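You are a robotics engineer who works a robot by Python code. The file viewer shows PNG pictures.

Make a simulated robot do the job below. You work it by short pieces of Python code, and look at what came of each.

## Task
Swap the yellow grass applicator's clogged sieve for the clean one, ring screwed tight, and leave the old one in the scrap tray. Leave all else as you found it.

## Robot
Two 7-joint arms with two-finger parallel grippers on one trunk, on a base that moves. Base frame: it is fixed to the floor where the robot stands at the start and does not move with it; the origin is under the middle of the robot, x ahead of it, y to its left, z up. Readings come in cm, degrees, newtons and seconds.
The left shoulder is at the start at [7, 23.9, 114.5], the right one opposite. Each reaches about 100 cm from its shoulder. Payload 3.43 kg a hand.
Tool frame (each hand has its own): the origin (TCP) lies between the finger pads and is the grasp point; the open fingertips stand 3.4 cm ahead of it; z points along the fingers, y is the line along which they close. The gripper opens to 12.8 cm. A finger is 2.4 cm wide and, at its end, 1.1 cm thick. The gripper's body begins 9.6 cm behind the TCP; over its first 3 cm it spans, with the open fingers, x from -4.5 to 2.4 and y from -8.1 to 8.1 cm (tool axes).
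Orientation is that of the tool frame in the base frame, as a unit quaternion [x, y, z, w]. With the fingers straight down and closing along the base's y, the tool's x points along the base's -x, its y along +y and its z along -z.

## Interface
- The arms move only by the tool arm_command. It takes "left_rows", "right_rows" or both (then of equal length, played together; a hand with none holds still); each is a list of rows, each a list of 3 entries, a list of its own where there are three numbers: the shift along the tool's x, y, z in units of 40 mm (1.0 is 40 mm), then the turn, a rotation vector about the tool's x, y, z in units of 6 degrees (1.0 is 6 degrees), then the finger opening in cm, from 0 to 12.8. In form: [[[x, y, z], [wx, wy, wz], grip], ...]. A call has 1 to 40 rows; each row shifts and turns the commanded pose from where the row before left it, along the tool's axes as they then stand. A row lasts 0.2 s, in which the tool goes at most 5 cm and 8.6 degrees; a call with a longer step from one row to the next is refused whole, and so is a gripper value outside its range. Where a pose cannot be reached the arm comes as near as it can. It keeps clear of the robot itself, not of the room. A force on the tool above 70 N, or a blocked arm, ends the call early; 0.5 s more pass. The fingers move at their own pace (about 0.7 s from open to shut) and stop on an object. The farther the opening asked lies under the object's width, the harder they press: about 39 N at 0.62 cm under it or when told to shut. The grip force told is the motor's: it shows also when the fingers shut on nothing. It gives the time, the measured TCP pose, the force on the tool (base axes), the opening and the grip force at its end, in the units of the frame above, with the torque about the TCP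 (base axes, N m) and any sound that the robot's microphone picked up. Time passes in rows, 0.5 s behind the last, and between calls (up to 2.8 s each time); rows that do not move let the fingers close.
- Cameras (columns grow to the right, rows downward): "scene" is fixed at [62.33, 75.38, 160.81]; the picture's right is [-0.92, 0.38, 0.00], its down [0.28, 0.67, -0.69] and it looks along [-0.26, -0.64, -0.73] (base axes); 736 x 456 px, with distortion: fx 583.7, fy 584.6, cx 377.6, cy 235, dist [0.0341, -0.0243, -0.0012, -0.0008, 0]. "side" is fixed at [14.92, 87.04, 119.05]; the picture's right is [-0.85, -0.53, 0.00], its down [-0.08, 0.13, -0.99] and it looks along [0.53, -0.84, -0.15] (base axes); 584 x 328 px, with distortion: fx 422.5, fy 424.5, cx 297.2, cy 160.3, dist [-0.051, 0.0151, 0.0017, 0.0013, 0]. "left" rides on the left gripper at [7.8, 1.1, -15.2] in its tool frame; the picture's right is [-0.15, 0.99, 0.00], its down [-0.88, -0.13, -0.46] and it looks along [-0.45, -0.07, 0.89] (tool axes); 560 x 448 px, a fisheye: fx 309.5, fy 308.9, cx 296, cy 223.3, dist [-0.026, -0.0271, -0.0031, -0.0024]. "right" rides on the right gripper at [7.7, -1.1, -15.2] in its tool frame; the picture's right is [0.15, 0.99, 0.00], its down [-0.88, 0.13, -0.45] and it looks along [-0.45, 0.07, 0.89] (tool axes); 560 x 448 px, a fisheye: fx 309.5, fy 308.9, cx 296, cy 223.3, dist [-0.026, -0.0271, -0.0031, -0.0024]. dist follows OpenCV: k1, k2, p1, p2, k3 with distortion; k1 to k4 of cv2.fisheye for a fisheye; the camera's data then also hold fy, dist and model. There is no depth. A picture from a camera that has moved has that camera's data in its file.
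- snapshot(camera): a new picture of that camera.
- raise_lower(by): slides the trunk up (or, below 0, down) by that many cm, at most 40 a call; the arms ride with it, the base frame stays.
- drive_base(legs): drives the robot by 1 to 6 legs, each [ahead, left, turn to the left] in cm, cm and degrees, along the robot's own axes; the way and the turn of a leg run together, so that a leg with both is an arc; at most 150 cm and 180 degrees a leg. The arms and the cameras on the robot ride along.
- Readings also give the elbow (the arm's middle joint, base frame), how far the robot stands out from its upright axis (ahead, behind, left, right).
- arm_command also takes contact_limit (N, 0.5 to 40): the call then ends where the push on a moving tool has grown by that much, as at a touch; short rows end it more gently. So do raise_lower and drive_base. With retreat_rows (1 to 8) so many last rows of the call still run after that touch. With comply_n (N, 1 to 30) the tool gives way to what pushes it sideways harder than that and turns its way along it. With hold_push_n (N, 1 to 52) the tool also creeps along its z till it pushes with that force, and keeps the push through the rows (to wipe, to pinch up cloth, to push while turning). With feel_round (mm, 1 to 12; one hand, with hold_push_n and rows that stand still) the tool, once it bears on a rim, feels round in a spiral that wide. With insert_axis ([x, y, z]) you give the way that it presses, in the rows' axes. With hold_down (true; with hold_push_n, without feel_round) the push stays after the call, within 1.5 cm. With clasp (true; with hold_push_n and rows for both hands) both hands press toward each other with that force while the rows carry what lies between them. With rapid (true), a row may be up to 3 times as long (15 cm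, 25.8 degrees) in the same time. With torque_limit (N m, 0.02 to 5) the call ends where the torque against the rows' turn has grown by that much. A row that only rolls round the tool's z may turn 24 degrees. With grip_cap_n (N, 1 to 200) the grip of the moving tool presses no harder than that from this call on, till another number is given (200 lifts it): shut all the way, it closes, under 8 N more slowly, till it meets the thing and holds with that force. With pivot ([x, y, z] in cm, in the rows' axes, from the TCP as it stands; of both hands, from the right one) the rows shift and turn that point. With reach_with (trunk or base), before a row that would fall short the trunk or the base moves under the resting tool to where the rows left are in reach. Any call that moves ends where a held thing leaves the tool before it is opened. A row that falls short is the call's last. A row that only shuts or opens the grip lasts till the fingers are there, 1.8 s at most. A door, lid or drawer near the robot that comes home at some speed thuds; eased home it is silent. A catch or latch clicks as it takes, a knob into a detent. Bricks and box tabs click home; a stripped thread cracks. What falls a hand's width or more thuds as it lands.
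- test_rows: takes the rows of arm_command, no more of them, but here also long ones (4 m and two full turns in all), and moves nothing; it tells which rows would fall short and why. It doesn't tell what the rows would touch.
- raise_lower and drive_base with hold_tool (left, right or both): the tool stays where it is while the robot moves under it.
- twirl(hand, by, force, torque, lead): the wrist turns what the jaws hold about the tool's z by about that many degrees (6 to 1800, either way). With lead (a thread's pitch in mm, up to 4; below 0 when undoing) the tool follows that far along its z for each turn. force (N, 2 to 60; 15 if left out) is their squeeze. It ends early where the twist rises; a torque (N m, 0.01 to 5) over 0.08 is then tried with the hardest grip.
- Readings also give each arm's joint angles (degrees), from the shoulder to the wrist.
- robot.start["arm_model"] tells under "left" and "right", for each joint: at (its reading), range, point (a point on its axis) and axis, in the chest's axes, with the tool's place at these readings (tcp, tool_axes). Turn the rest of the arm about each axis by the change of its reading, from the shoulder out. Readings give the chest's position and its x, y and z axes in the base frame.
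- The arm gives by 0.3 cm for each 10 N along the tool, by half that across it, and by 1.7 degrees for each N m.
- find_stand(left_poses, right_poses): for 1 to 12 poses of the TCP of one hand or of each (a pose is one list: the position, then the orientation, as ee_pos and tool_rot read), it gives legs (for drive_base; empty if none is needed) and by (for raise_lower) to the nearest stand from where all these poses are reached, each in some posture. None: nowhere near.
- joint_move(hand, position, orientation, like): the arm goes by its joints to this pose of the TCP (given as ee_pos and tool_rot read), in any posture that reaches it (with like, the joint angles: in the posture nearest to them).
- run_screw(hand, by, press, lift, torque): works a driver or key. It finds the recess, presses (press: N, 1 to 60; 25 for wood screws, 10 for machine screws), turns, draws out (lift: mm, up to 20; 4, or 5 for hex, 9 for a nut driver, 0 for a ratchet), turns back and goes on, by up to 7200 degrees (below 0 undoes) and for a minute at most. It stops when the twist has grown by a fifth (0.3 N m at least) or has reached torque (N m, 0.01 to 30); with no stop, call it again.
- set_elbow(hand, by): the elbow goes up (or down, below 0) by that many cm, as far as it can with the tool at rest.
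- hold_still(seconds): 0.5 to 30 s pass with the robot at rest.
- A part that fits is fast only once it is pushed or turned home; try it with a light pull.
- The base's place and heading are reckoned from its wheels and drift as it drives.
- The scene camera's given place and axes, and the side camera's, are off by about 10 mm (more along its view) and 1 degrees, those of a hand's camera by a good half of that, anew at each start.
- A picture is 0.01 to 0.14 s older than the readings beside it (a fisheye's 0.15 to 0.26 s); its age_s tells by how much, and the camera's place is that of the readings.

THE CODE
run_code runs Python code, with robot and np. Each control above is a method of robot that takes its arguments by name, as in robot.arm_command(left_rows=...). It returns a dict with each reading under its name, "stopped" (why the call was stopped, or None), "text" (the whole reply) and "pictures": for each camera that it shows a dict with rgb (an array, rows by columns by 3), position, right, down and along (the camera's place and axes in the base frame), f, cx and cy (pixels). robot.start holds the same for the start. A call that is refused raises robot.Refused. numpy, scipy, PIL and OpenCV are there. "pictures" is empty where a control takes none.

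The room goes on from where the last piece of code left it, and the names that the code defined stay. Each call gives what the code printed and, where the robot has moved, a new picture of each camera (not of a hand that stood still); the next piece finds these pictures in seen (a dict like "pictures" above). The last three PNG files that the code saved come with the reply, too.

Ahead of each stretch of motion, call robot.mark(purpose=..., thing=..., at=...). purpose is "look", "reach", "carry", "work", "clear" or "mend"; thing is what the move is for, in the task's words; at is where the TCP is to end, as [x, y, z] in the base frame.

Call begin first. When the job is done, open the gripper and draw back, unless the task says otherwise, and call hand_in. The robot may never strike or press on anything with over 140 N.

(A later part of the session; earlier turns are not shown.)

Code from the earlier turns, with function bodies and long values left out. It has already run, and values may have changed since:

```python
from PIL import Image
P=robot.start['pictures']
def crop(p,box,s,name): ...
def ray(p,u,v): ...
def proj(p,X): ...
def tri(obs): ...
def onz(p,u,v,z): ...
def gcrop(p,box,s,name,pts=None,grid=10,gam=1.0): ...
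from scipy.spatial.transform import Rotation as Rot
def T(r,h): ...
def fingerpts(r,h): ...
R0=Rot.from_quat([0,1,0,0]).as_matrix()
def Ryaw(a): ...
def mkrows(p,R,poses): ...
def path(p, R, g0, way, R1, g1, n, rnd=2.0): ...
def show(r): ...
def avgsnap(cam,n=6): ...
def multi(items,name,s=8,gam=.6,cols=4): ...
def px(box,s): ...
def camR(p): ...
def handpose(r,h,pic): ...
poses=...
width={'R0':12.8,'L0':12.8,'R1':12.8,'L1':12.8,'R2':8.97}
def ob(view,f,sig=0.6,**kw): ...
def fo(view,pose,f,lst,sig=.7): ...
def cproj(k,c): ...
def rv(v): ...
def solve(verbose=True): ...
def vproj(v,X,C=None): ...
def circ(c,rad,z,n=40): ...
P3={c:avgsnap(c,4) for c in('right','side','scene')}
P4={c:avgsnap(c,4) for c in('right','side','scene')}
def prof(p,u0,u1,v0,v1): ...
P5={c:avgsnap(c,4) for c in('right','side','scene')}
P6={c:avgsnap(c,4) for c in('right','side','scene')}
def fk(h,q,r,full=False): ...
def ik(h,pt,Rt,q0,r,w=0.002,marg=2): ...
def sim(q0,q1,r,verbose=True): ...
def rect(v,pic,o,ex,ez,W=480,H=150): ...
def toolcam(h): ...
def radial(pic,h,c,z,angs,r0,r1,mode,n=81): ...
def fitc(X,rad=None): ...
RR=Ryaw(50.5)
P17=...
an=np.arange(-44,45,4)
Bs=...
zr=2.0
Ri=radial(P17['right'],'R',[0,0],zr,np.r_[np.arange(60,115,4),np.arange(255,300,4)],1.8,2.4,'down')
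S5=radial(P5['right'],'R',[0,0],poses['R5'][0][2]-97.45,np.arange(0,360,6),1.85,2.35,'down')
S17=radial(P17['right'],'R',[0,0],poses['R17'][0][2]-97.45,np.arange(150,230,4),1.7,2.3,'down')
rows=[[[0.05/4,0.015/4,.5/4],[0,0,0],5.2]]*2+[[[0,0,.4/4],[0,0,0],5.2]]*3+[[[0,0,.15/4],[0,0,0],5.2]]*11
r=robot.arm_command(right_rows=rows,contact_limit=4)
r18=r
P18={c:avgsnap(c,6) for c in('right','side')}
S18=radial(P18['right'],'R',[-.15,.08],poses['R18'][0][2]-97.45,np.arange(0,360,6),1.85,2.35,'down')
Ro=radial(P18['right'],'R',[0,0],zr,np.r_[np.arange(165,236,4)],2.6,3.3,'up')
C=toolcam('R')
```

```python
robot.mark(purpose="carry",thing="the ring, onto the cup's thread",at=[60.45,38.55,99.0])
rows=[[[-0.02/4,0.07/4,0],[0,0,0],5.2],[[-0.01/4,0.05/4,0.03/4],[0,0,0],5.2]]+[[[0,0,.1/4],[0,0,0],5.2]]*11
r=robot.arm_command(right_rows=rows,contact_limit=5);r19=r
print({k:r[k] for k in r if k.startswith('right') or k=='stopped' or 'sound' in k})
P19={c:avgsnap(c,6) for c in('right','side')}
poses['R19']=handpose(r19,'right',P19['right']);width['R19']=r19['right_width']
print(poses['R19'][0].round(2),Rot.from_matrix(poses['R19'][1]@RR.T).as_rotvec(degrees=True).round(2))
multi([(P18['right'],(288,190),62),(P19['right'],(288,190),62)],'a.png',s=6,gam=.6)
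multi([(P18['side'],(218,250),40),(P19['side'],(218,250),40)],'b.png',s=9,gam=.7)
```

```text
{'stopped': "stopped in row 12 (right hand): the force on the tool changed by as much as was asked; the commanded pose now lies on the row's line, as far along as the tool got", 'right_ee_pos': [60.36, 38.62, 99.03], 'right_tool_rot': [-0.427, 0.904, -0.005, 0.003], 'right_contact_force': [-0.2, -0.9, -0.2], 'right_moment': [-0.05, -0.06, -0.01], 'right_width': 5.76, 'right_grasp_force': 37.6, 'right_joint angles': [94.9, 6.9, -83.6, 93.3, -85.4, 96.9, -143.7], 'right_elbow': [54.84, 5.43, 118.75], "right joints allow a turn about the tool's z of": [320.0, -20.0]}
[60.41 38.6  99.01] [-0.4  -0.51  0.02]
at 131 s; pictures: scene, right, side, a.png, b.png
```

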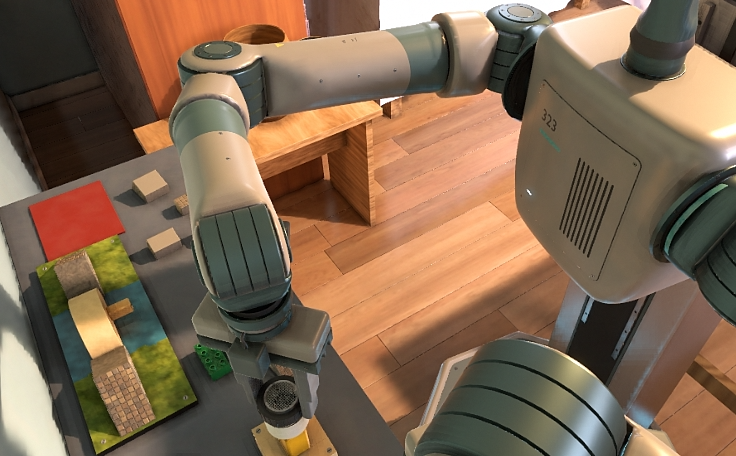

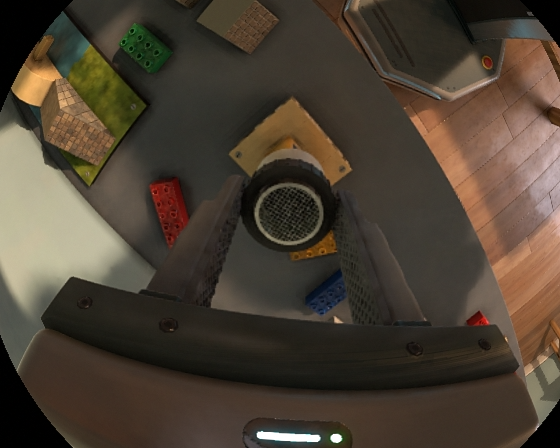

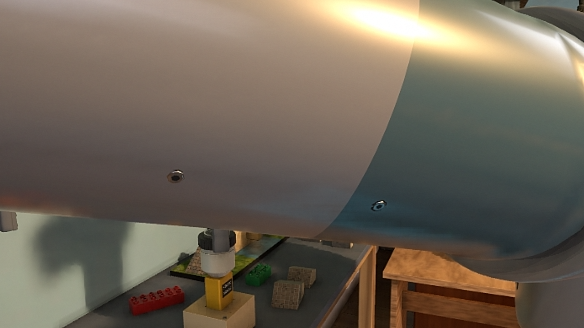

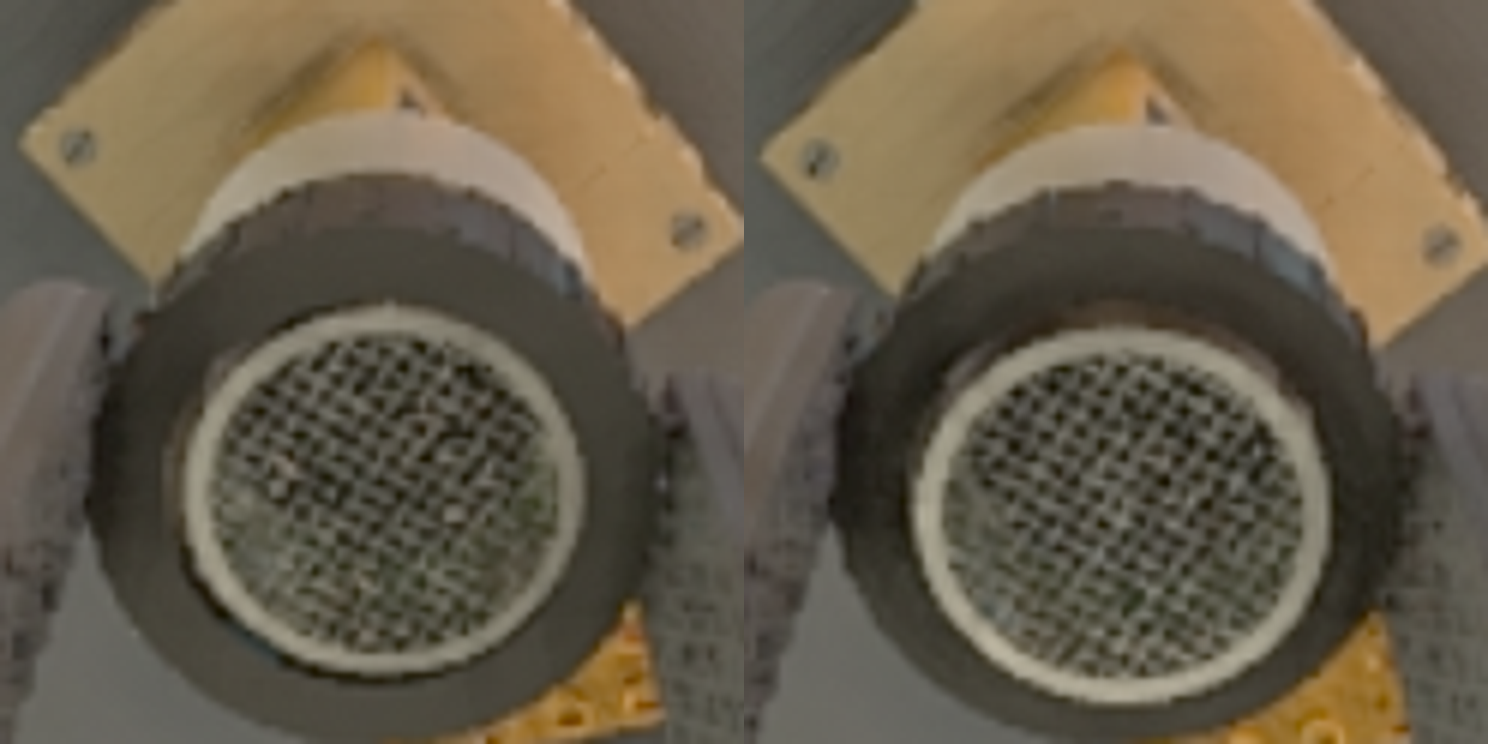

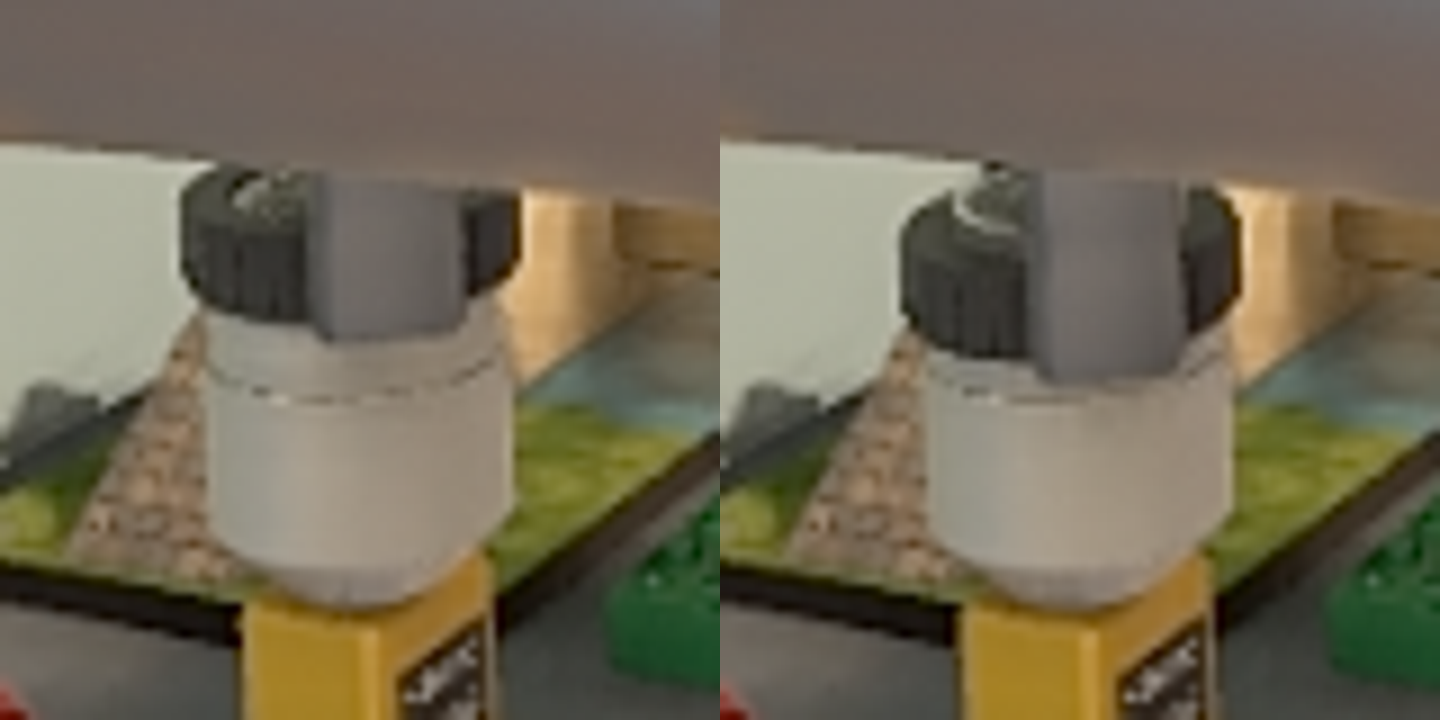

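```python
robot.mark(purpose="work",thing="the ring (screw on)",at=[60.5,38.6,98.75])
st=[6,10,14]+[16]*15+[14,10,6]
print(sum(st))
rows=[[[0,0,0.3*a/360/4],[0,0,a/6],5.2] for a in st]
r=robot.arm_command(right_rows=rows,hold_push_n=5,torque_limit=0.35,pivot=[-0.18,0,0]);r20=r
print(r['text'])
P20={c:avgsnap(c,6) for c in('right','side')}
poses['R20']=handpose(r20,'right',P20['right']);width['R20']=r20['right_width']
print(poses['R20'][0].round(2),Rot.from_matrix(poses['R20'][1]@R0.T).as_rotvec(degrees=True).round(2))
multi([(P19['right'],(288,190),62),(P20['right'],(288,190),62)],'a.png',s=6,gam=.6)
multi([(P19['side'],(218,250),40),(P20['side'],(218,250),40)],'b.png',s=9,gam=.7)
```

```text
300
t: 135.8
left_ee_pos: [52.85, 66.96, 111.74]
left_tool_rot: [0.001, 1.0, -0.002, 0.002]
left_contact_force: [-0.9, -1.0, 0.4]
left_moment: [0.0, 0.01, -0.02]
left_width: 7.97
left_grasp_force: 0.0
left_joint angles: [113.6, 62.8, -84.8, 116.0, 111.8, -107.9, 57.2]
left_elbow: [32.42, 91.76, 123.99]
right_ee_pos: [60.6, 38.5, 98.66]
right_tool_rot: [0.822, -0.57, 0.001, -0.002]
right_contact_force: [1.9, -0.1, 3.7]
right_moment: [0.15, -0.26, 0.04]
right_width: 5.76
right_grasp_force: 37.5
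right_joint angles: [103.3, 7.2, -95.2, 93.1, -77.4, 85.7, 154.2]
right_elbow: [53.96, 5.17, 124.26]
right joints allow a turn about the tool's z of: [20.0, -320.0]
trunk travel left (down, up): [-62.7, 31.3]
robot x, y, heading: [4.79, 31.36, -0.1]
stands out: [62.5, 29.9, 68.3, 31.9]
chest position: [5.4, 31.54, 114.6]
chest axes: [[1.0, -0.0024, -0.0038], [0.0024, 1.0, -0.0017], [0.0038, 0.0017, 1.0]]
[60.71 38.52 98.66] [ -0.18  -0.34 110.5 ]
at 136 s; pictures: scene, right, side, a.png, b.png
```

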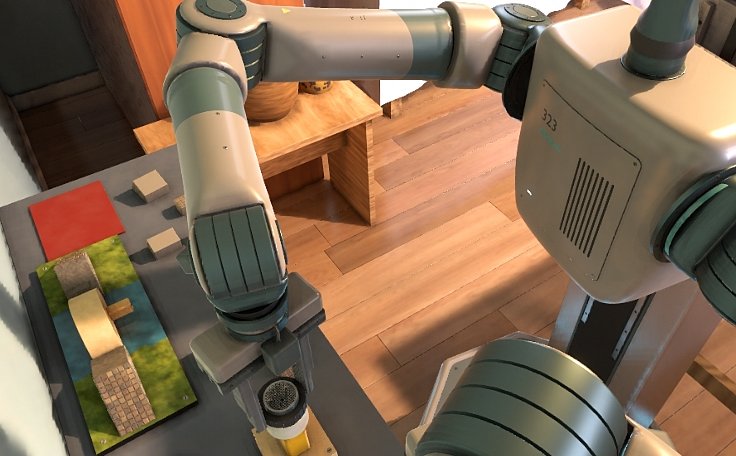

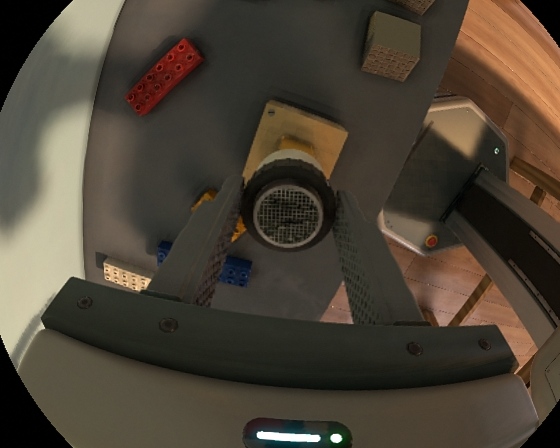

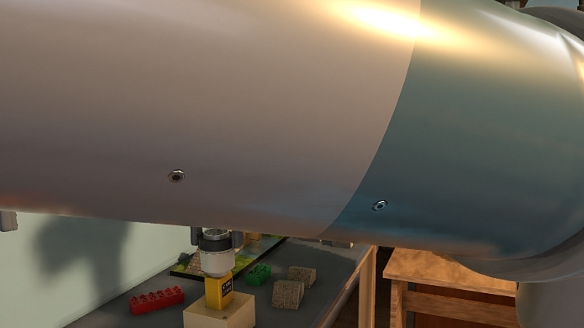

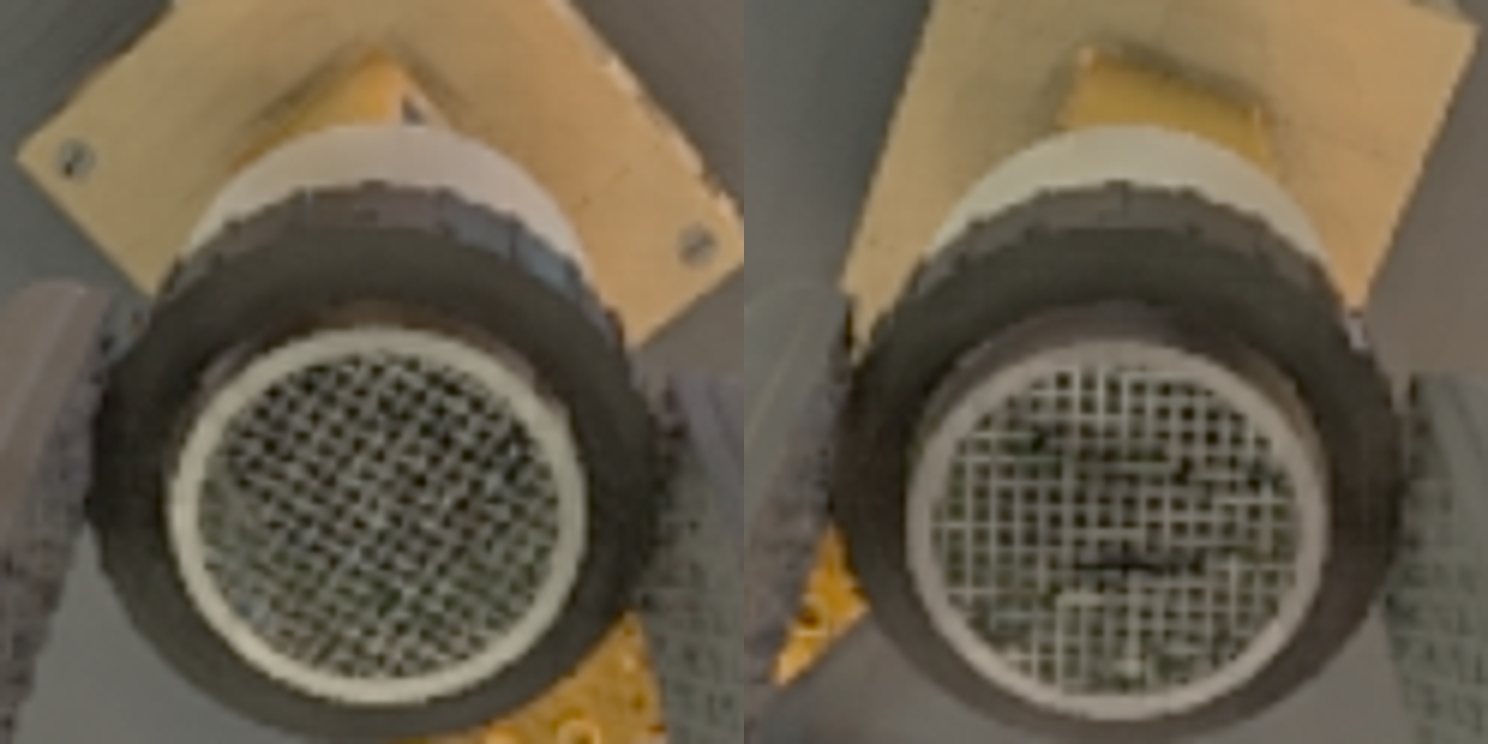

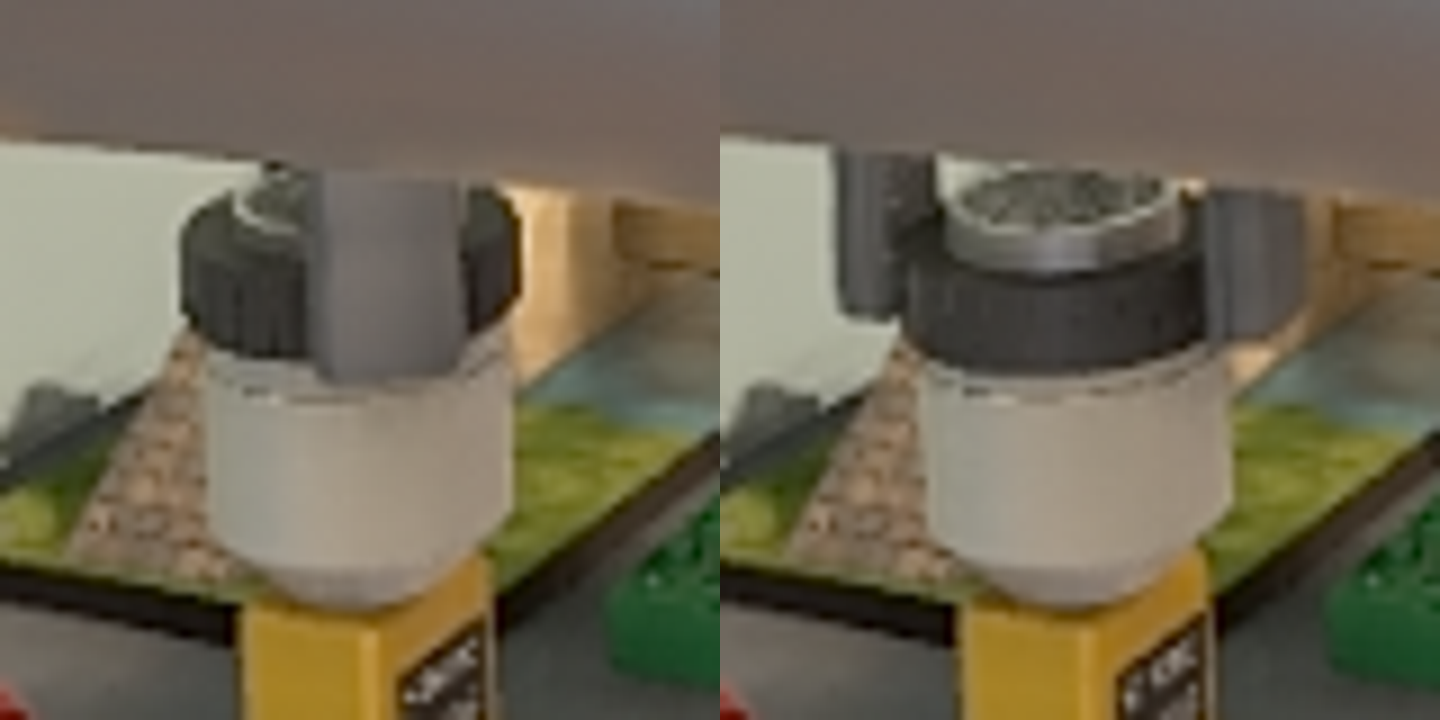

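```python
p,R=poses['R20']
st=[8,16]+[22]*12+[16,10,6,0]
print(sum(st))
tgt=np.array([60.55,38.6,98.7])
ps=[(p+[0,0,.08],R,7.4),(p+[0,0,.1],R,7.4)];a=0
for i,s in enumerate(st[:-1]):
    a+=s;k=min(1,(i+1)/6)
    ps.append((p+[0,0,.1]+(tgt-p-[0,0,.1])*k,R@rv([0,0,-a]),7.4))
rr=mkrows(p,R,ps)
t=robot.test_rows(right_rows=rr);print(t['text'])
if 'every row' in t['text']:
    robot.mark(purpose="work",thing="the ring (new grip to screw on)",at=list(map(float,tgt)))
    r=robot.arm_command(right_rows=rr);r21=r
    print({k:r[k] for k in r if k.startswith('right') or k=='stopped' or 'sound' in k})
    P21={c:avgsnap(c,6) for c in('right','side')}
    poses['R21']=handpose(r21,'right',P21['right']);width['R21']=r21['right_width']
    print(poses['R21'][0].round(2),Rot.from_matrix(poses['R21'][1]@R0.T).as_rotvec(degrees=True).round(2))
    Sx=radial(P21['right'],'R',[0,0],poses['R21'][0][2]-97.45,np.arange(0,360,6),1.75,2.35,'down');print('collar',fitc(Sx))
    gcrop(P21['right'],(228,128,352,258),7,'a.png',pts=vproj('R',Sx,toolcam('R')),gam=.6)
    multi([(P4['side'],(218,250),40),(P21['side'],(218,250),40)],'b.png',s=9,gam=.7)
```

```text
320
every row is in reach
{'stopped': None, 'right_ee_pos': [60.46, 38.78, 98.53], 'right_tool_rot': [-0.578, 0.816, 0.0, 0.0], 'right_contact_force': [0.4, -0.9, 0.1], 'right_moment': [0.01, 0.0, 0.03], 'right_width': 7.38, 'right_grasp_force': 0.0, 'right_joint angles': [92.9, 6.8, -81.7, 93.3, -86.9, 98.4, -163.7], 'right_elbow': [54.81, 5.69, 117.28], "right joints allow a turn about the tool's z of": [340.0, 0.0]}
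[60.43 38.75 98.53] [-6.000e-02 -3.000e-02  7.057e+01]
collar (array([-0.184, -0.061,  2.044]), 0.013)
at 140 s; pictures: scene, right, side, a.png, b.png
```

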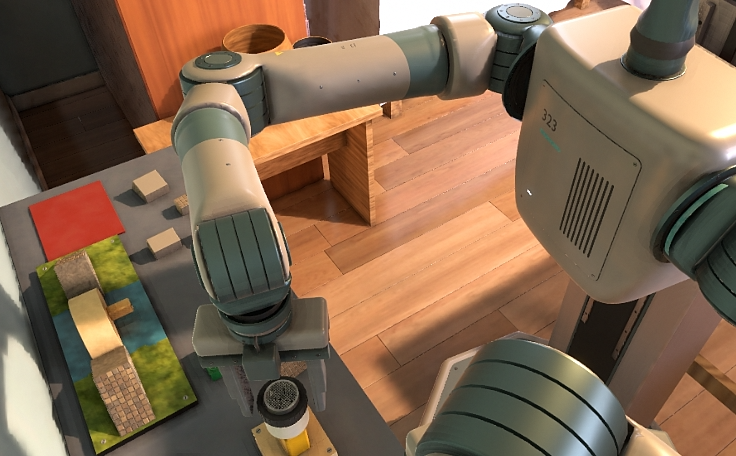

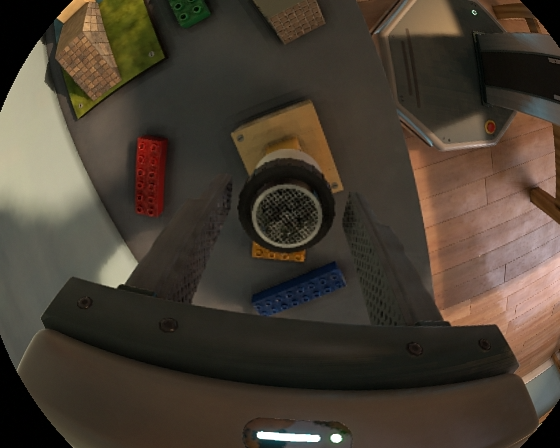

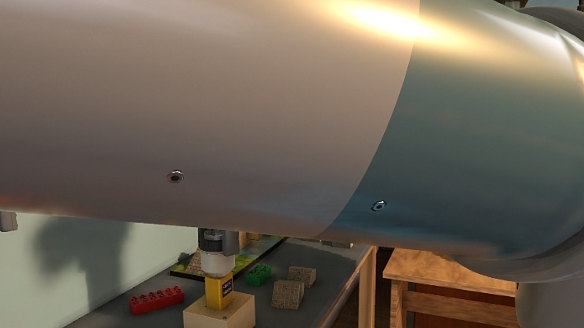

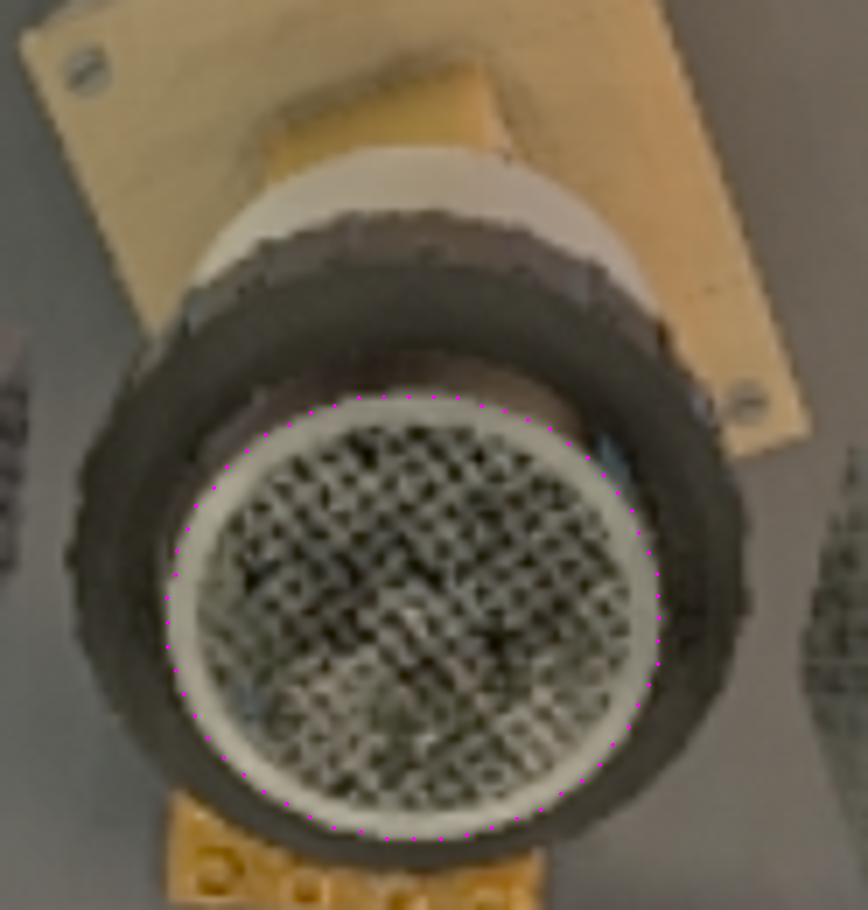

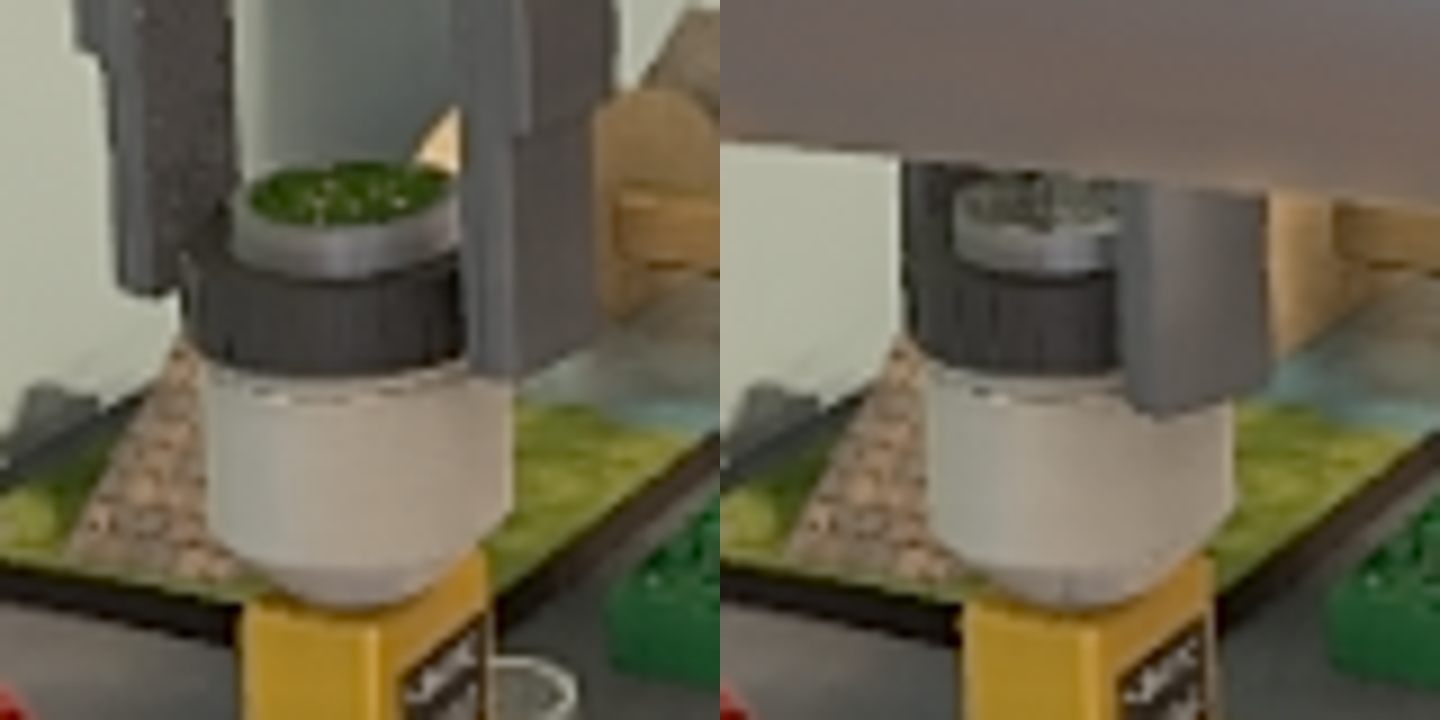

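```python
robot.mark(purpose="work",thing="the ring (screw tight)",at=[60.5,38.7,98.4])
r=robot.arm_command(right_rows=[[[-.08/4,-.05/4,-.12/4],[0,0,0],6.4],[[0,0,0],[0,0,0],5.0]])
print({k:r[k] for k in r if k.startswith('right') and 'joint' not in k})
st=[6,10,14]+[15]*14+[12]*3+[9]*3+[7,6,4]
print(sum(st),len(st))
rows=[[[0,0,0.3*a/360/4],[0,0,a/6],5.0] for a in st]
r=robot.arm_command(right_rows=rows,hold_push_n=3,torque_limit=0.35);r22=r
print(r['text'])
P22={c:avgsnap(c,6) for c in('right','side')}
poses['R22']=handpose(r22,'right',P22['right']);width['R22']=r22['right_width']
print(poses['R22'][0].round(2),Rot.from_matrix(poses['R22'][1]@R0.T).as_rotvec(degrees=True).round(2))
multi([(P3['side'],(218,250),40),(P22['side'],(218,250),40)],'b.png',s=9,gam=.7)
```

```text
{'right_ee_pos': [60.54, 38.64, 98.53], 'right_tool_rot': [-0.578, 0.816, 0.0, -0.001], 'right_contact_force': [0.8, 0.5, 0.2], 'right_moment': [-0.03, 0.02, -0.02], 'right_width': 5.82, 'right_grasp_force': 33.3, 'right_elbow': [54.81, 5.69, 117.28]}
320 26
t: 146.7
left_ee_pos: [52.84, 66.95, 111.74]
left_tool_rot: [0.001, 1.0, -0.002, 0.002]
left_contact_force: [0.1, -0.6, 1.3]
left_moment: [-0.01, 0.0, 0.01]
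left_width: 7.97
left_grasp_force: 0.2
left_joint angles: [113.6, 62.8, -84.8, 116.0, 111.8, -107.9, 57.2]
left_elbow: [32.42, 91.76, 123.99]
right_ee_pos: [60.52, 38.59, 98.27]
right_tool_rot: [0.822, -0.569, 0.001, 0.002]
right_contact_force: [0.3, -0.7, 2.1]
right_moment: [0.01, -0.02, 0.04]
right_width: 5.82
right_grasp_force: 33.5
right_joint angles: [99.4, 7.1, -90.7, 92.8, -80.8, 90.1, 154.9]
right_elbow: [54.19, 5.49, 121.73]
right joints allow a turn about the tool's z of: [20.0, -320.0]
trunk travel left (down, up): [-62.7, 31.3]
robot x, y, heading: [4.79, 31.36, -0.1]
stands out: [62.5, 29.9, 68.3, 31.8]
chest position: [5.4, 31.53, 114.6]
chest axes: [[1.0, -0.0025, -0.0038], [0.0025, 1.0, -0.0016], [0.0038, 0.0016, 1.0]]
[60.59 38.64 98.28] [-7.0000e-02  2.6000e-01  1.1059e+02]
at 147 s; pictures: scene, right, side, b.png
```

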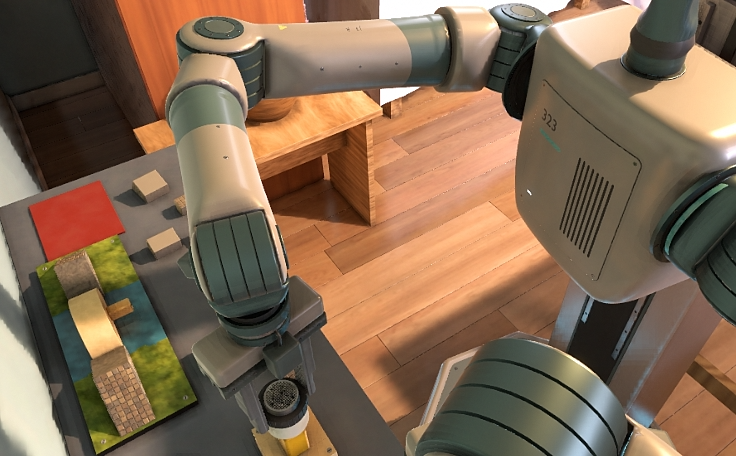

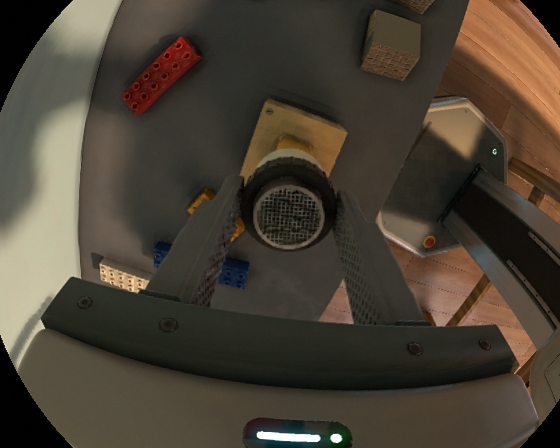

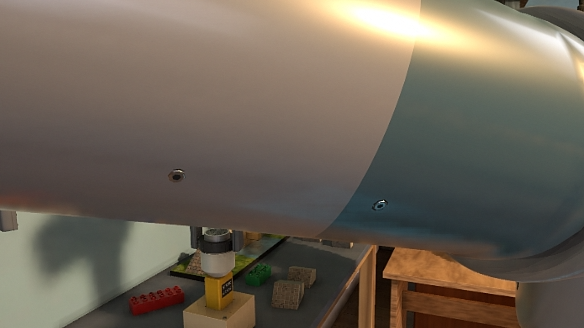

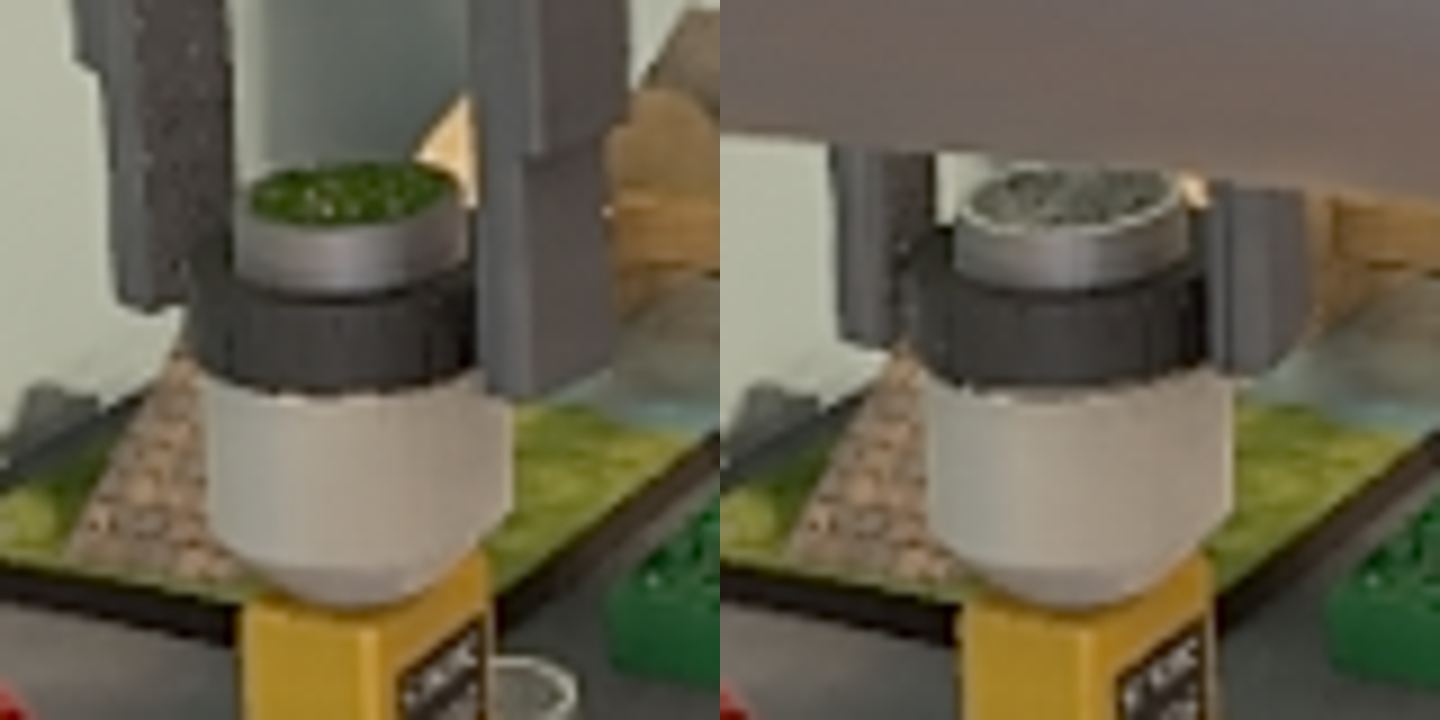

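```python
robot.mark(purpose="work",thing="the ring (screw tight)",at=[60.55,38.6,98.3])
st=[8,16]+[22]*6+[14,7,3];print(sum(st))
rows=[[[0,0,-.08/4],[0,0,0],7.3],[[0,0,-.04/4],[0,0,0],7.3]]+[[[0,0,0],[0,0,-a/6],7.3] for a in st]+[[[0,0,0],[0,0,0],7.3],[[0,0,0],[0,0,0],5.0]]
r=robot.arm_command(right_rows=rows,grip_cap_n=18)
print({k:r[k] for k in r if k.startswith('right') or k=='stopped'});r23=r
st=[3]+[5]*35
rows=[[[0,0,0.3*a/360/4],[0,0,a/6],5.0] for a in st]
r=robot.arm_command(right_rows=rows,torque_limit=0.4);r24=r
print(r['text'])
def yaw(r,h='right'): return Rot.from_matrix(T(r,h)[1]@R0.T).as_rotvec(degrees=True)[2]
print(yaw(r23),yaw(r24))
P24={c:avgsnap(c,6) for c in('right','side')}
multi([(P3['side'],(218,250),40),(P24['side'],(218,250),40)],'b.png',s=9,gam=.7)
```

```text
180
{'stopped': None, 'right_ee_pos': [60.49, 38.72, 98.41], 'right_tool_rot': [0.568, 0.823, 0.0, -0.001], 'right_contact_force': [0.0, -0.9, 0.1], 'right_mean force': [0.28, -0.11, 0.06], 'right_moment': [-0.04, -0.03, 0.0], 'right_width': 5.89, 'right_grasp_force': 15.2, 'right_joint angles': [94.2, 7.0, -83.7, 92.9, -85.5, 96.4, -24.5], 'right_elbow': [54.44, 5.37, 118.23], "right joints allow a turn about the tool's z of": [200.0, -140.0]}
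t: 156.9
left_ee_pos: [52.86, 66.94, 111.73]
left_tool_rot: [0.001, 1.0, -0.002, 0.002]
left_contact_force: [0.4, 0.7, 0.2]
left_moment: [-0.01, -0.03, 0.0]
left_width: 7.97
left_grasp_force: 0.1
left_joint angles: [113.6, 62.8, -84.8, 116.0, 111.8, -107.9, 57.3]
left_elbow: [32.64, 91.9, 123.76]
right_ee_pos: [60.43, 38.73, 98.25]
right_tool_rot: [0.997, -0.075, 0.0, 0.002]
right_contact_force: [-0.9, 0.0, -0.9]
right_moment: [-0.03, -0.04, -0.05]
right_width: 5.8
right_grasp_force: 17.4
right_joint angles: [96.8, 7.0, -87.2, 93.0, -83.3, 93.3, 94.7]
right_elbow: [54.58, 5.26, 119.85]
right joints allow a turn about the tool's z of: [80.0, -260.0]
trunk travel left (down, up): [-62.7, 31.3]
robot x, y, heading: [4.79, 31.36, -0.1]
stands out: [65.5, 29.9, 68.3, 31.8]
chest position: [5.43, 31.54, 114.6]
chest axes: [[1.0, -0.0026, -0.0041], [0.0026, 1.0, -0.0017], [0.0041, 0.0017, 1.0]]
stopped in row 25 (right hand): the torque grew by the amount asked; the commanded pose is now the measured one
-69.22358847591872 171.3956501351778
at 157 s; pictures: scene, right, side, b.png
```

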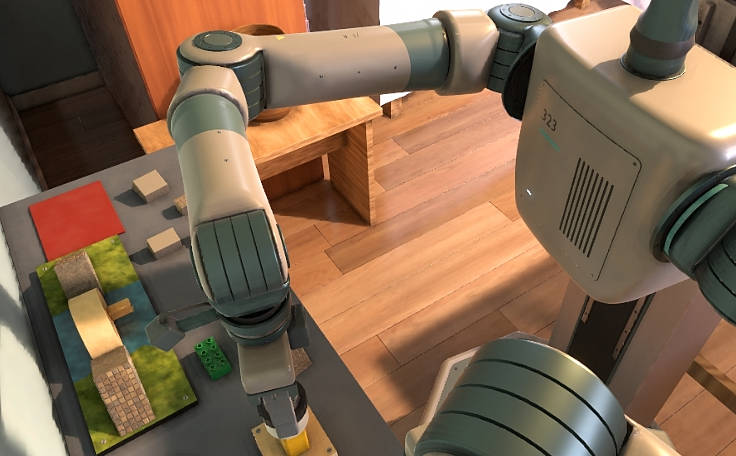

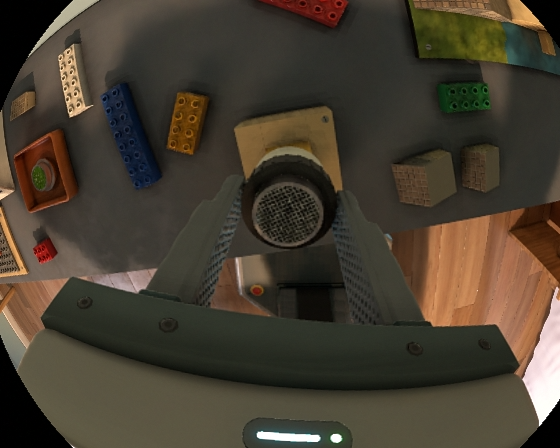

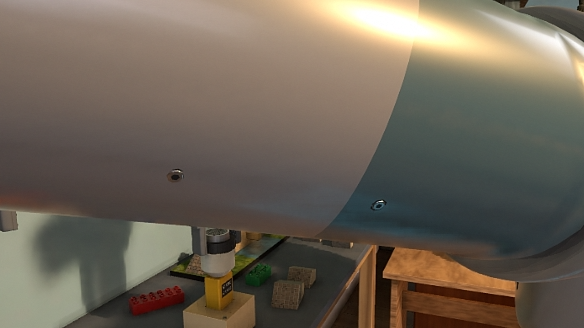

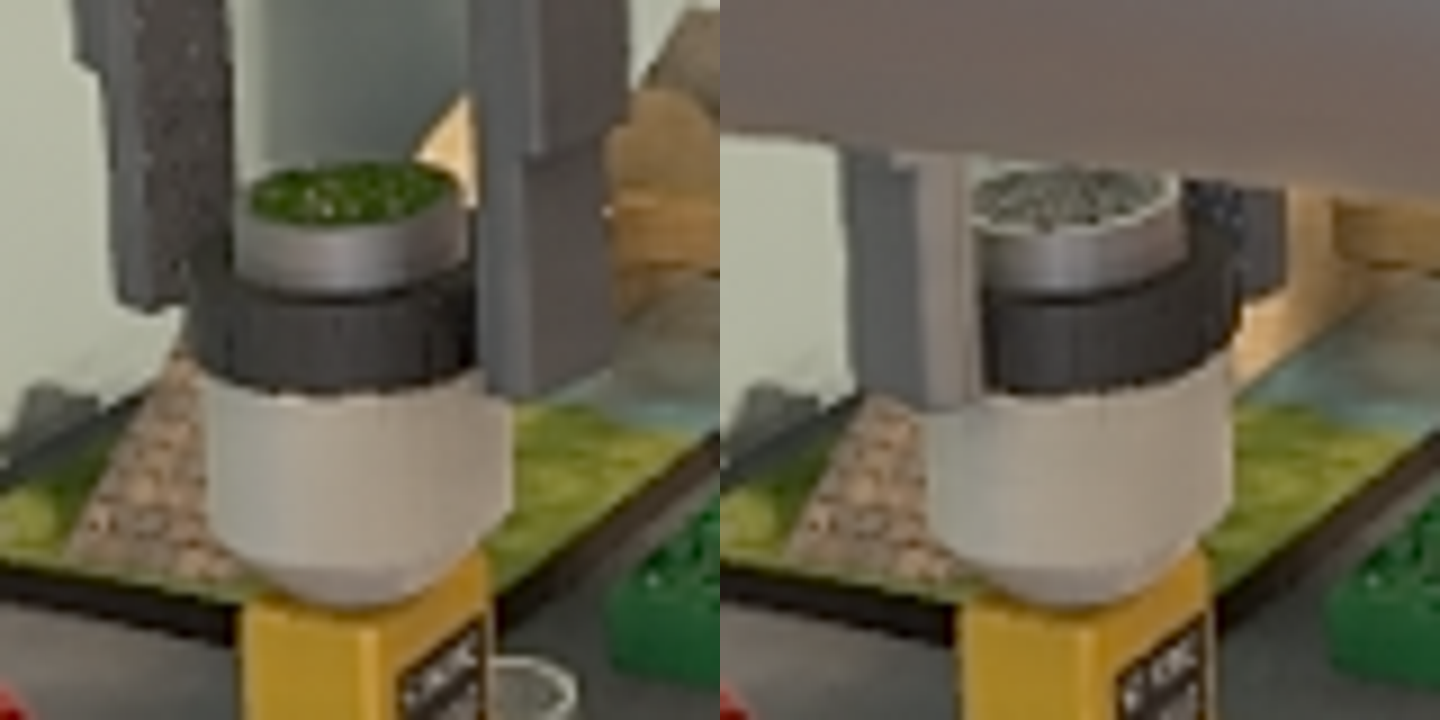

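```python
robot.mark(purpose="work",thing="the ring (snug it tight)",at=[60.45,38.7,98.25])
r=robot.arm_command(right_rows=[[[0,0,0],[0,0,0],5.0],[[0,0,0],[0,0,1/6],5.0],[[0,0,0],[0,0,1/6],5.0]],grip_cap_n=200)
y0=yaw(r24);print(round(y0-yaw(r),2),r['right_moment'],r['right_grasp_force'],r['right_contact_force'],r['stopped'])
for i in range(8):
    tz=r['right_moment'][2]
    if tz>0.8 or r['stopped']: break
    a=2.0 if tz<0.5 else 1.2
    r=robot.arm_command(right_rows=[[[0,0,0],[0,0,a/12],5.0]]*2)
    print(round(y0-yaw(r),2),r['right_moment'],r['right_width'],r['right_grasp_force'],r['right_contact_force'],r['stopped'],[l for l in r['text'].split('\n') if 'sound' in l or 'hear' in l])
r25=r
P25={c:avgsnap(c,6) for c in('right','side')}
multi([(P24['right'],(288,190),62),(P25['right'],(288,190),62)],'a.png',s=6,gam=.55)
```

```text
0.91 [0.09, -0.03, 0.47] 38.2 [-0.4, 1.3, 0.2] None
2.65 [0.02, -0.03, 0.75] 5.77 38.0 [-0.5, -0.5, -0.9] None []
3.44 [0.07, -0.07, 0.82] 5.77 38.1 [-1.1, 0.8, -0.3] None []
at 159 s; pictures: scene, right, side, a.png
```

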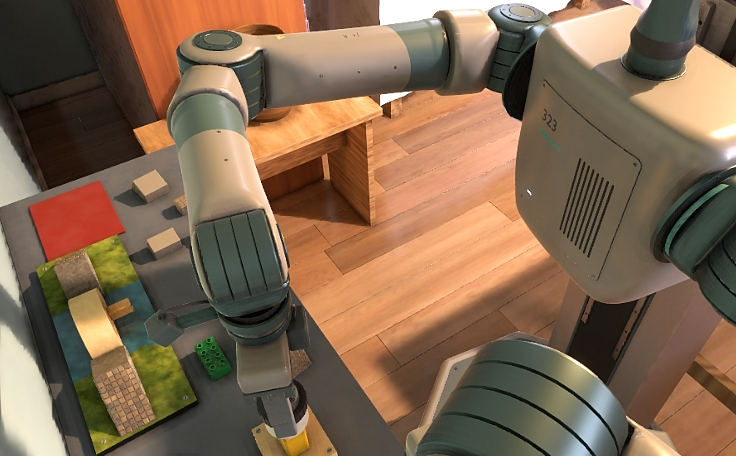

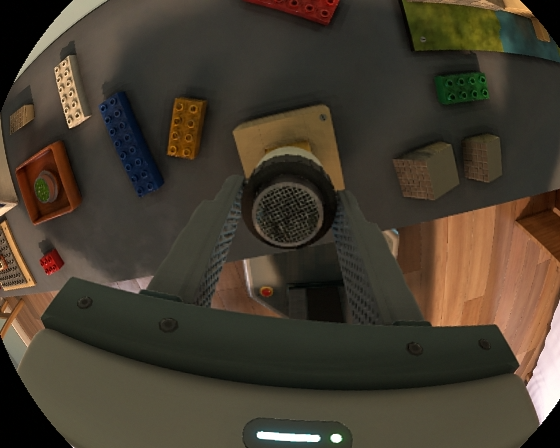

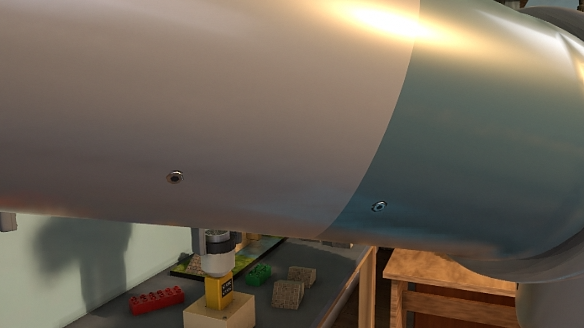

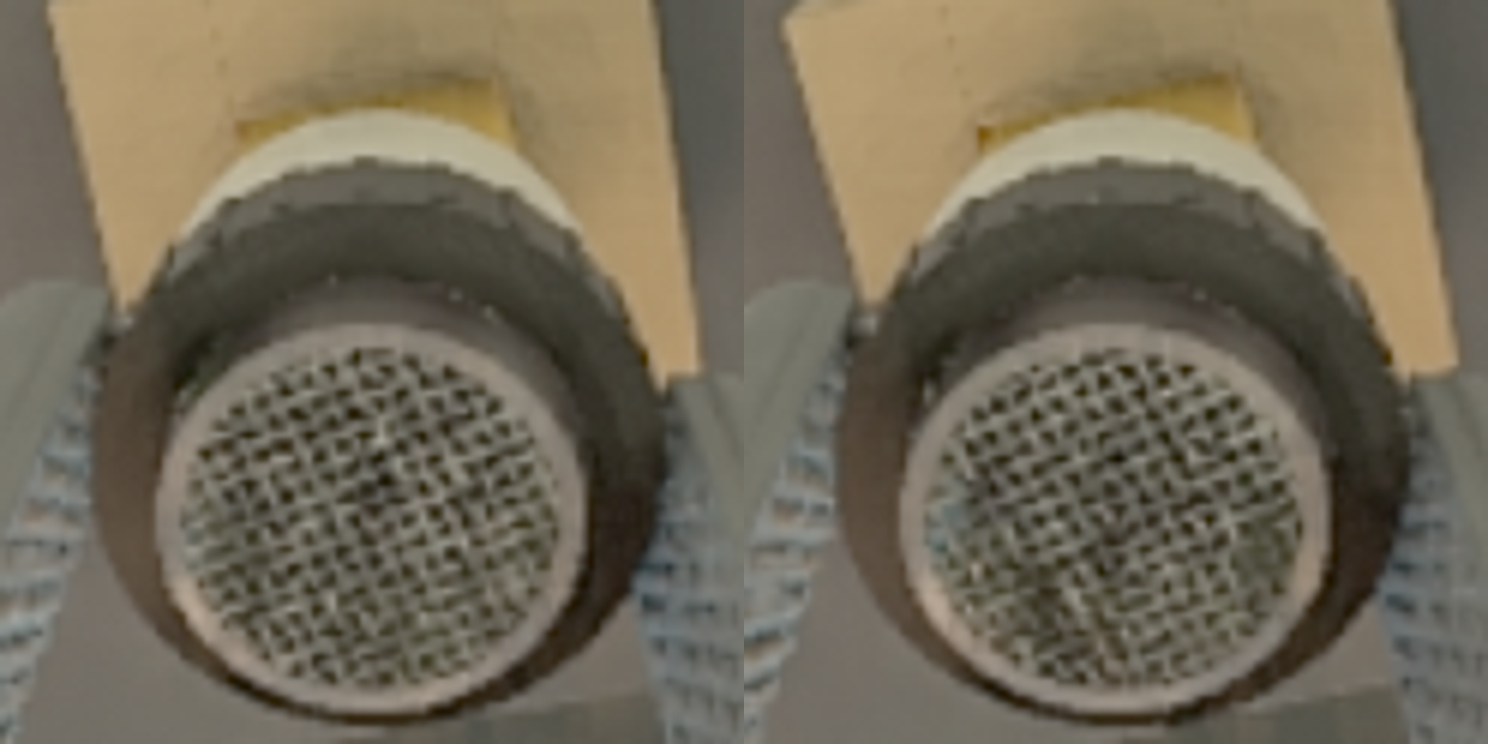

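```python
p,R=T(r25,'right')
tgt=np.array([53,27,113.])
ps=[(p,R,8.0)]+[(p,R,8.0)]*2+path(p,R,8.0,[p+[0,0,8],tgt],R,10,11,rnd=3.5)
rr=mkrows(p,R,ps)
t=robot.test_rows(right_rows=rr);print(t['text'])
if 'every row' in t['text']:
    robot.mark(purpose="clear",thing="the grass applicator",at=list(map(float,tgt)))
    r=robot.arm_command(right_rows=rr);print(r['text'])
    P26={c:avgsnap(c,6) for c in('right','side','scene','left')}
    multi([(P['side'],(218,270),50),(P26['side'],(218,270),50)],'a.png',s=7,gam=.7)
    a=Image.fromarray(np.hstack([np.asarray(P['scene']['rgb'])[130:456,0:400],P26['scene']['rgb'][130:456,0:400]]).astype(np.uint8));a.resize((1600,652),Image.BICUBIC).save('b.png')
    gcrop(P26['left'],(90,40,460,320),4,'c.png',gam=.8)
    for Q in(P3,P26): print(prof(Q['side'],214,220,232,260))
```

```text
every row is in reach
t: 163.1
left_ee_pos: [52.86, 66.92, 111.7]
left_tool_rot: [0.001, 1.0, -0.002, 0.002]
left_contact_force: [0.5, -0.2, 0.2]
left_moment: [0.0, -0.01, -0.02]
left_width: 7.97
left_grasp_force: 0.1
left_joint angles: [113.6, 62.8, -84.8, 115.9, 111.8, -107.9, 57.1]
left_elbow: [32.42, 91.62, 124.28]
right_ee_pos: [52.59, 27.16, 113.18]
right_tool_rot: [0.993, -0.119, -0.001, 0.002]
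right_contact_force: [0.5, 0.9, 0.3]
right_moment: [0.0, 0.02, 0.05]
right_width: 10.0
right_grasp_force: 0.1
right_joint angles: [111.3, 22.3, -80.1, 109.5, -65.0, 99.7, 104.5]
right_elbow: [49.88, -5.94, 130.08]
right joints allow a turn about the tool's z of: [120.0, -280.0]
trunk travel left (down, up): [-62.7, 31.3]
robot x, y, heading: [4.79, 31.36, -0.1]
stands out: [57.6, 29.9, 68.2, 43.8]
chest position: [5.44, 31.51, 114.65]
chest axes: [[1.0, -0.0025, -0.0038], [0.0025, 1.0, -0.0013], [0.0038, 0.0013, 1.0]]
[ 30.  37.  21.  69.  98.  98.  96.  95.  89.  86.  39.  13.  37.  34.
  34.  34.  33.  33.  33.  34.  29.  40. 114. 123. 120. 122. 122. 121.]
[ 61.  74.  62. 104.  96.  98.  97.  96.  89.  86.  43.  19.  38.  36.
  36.  35.  35.  34.  35.  34.  29.  38. 128. 118. 116. 118. 118. 117.]
at 163 s; pictures: scene, right, side, a.png, b.png, c.png
```

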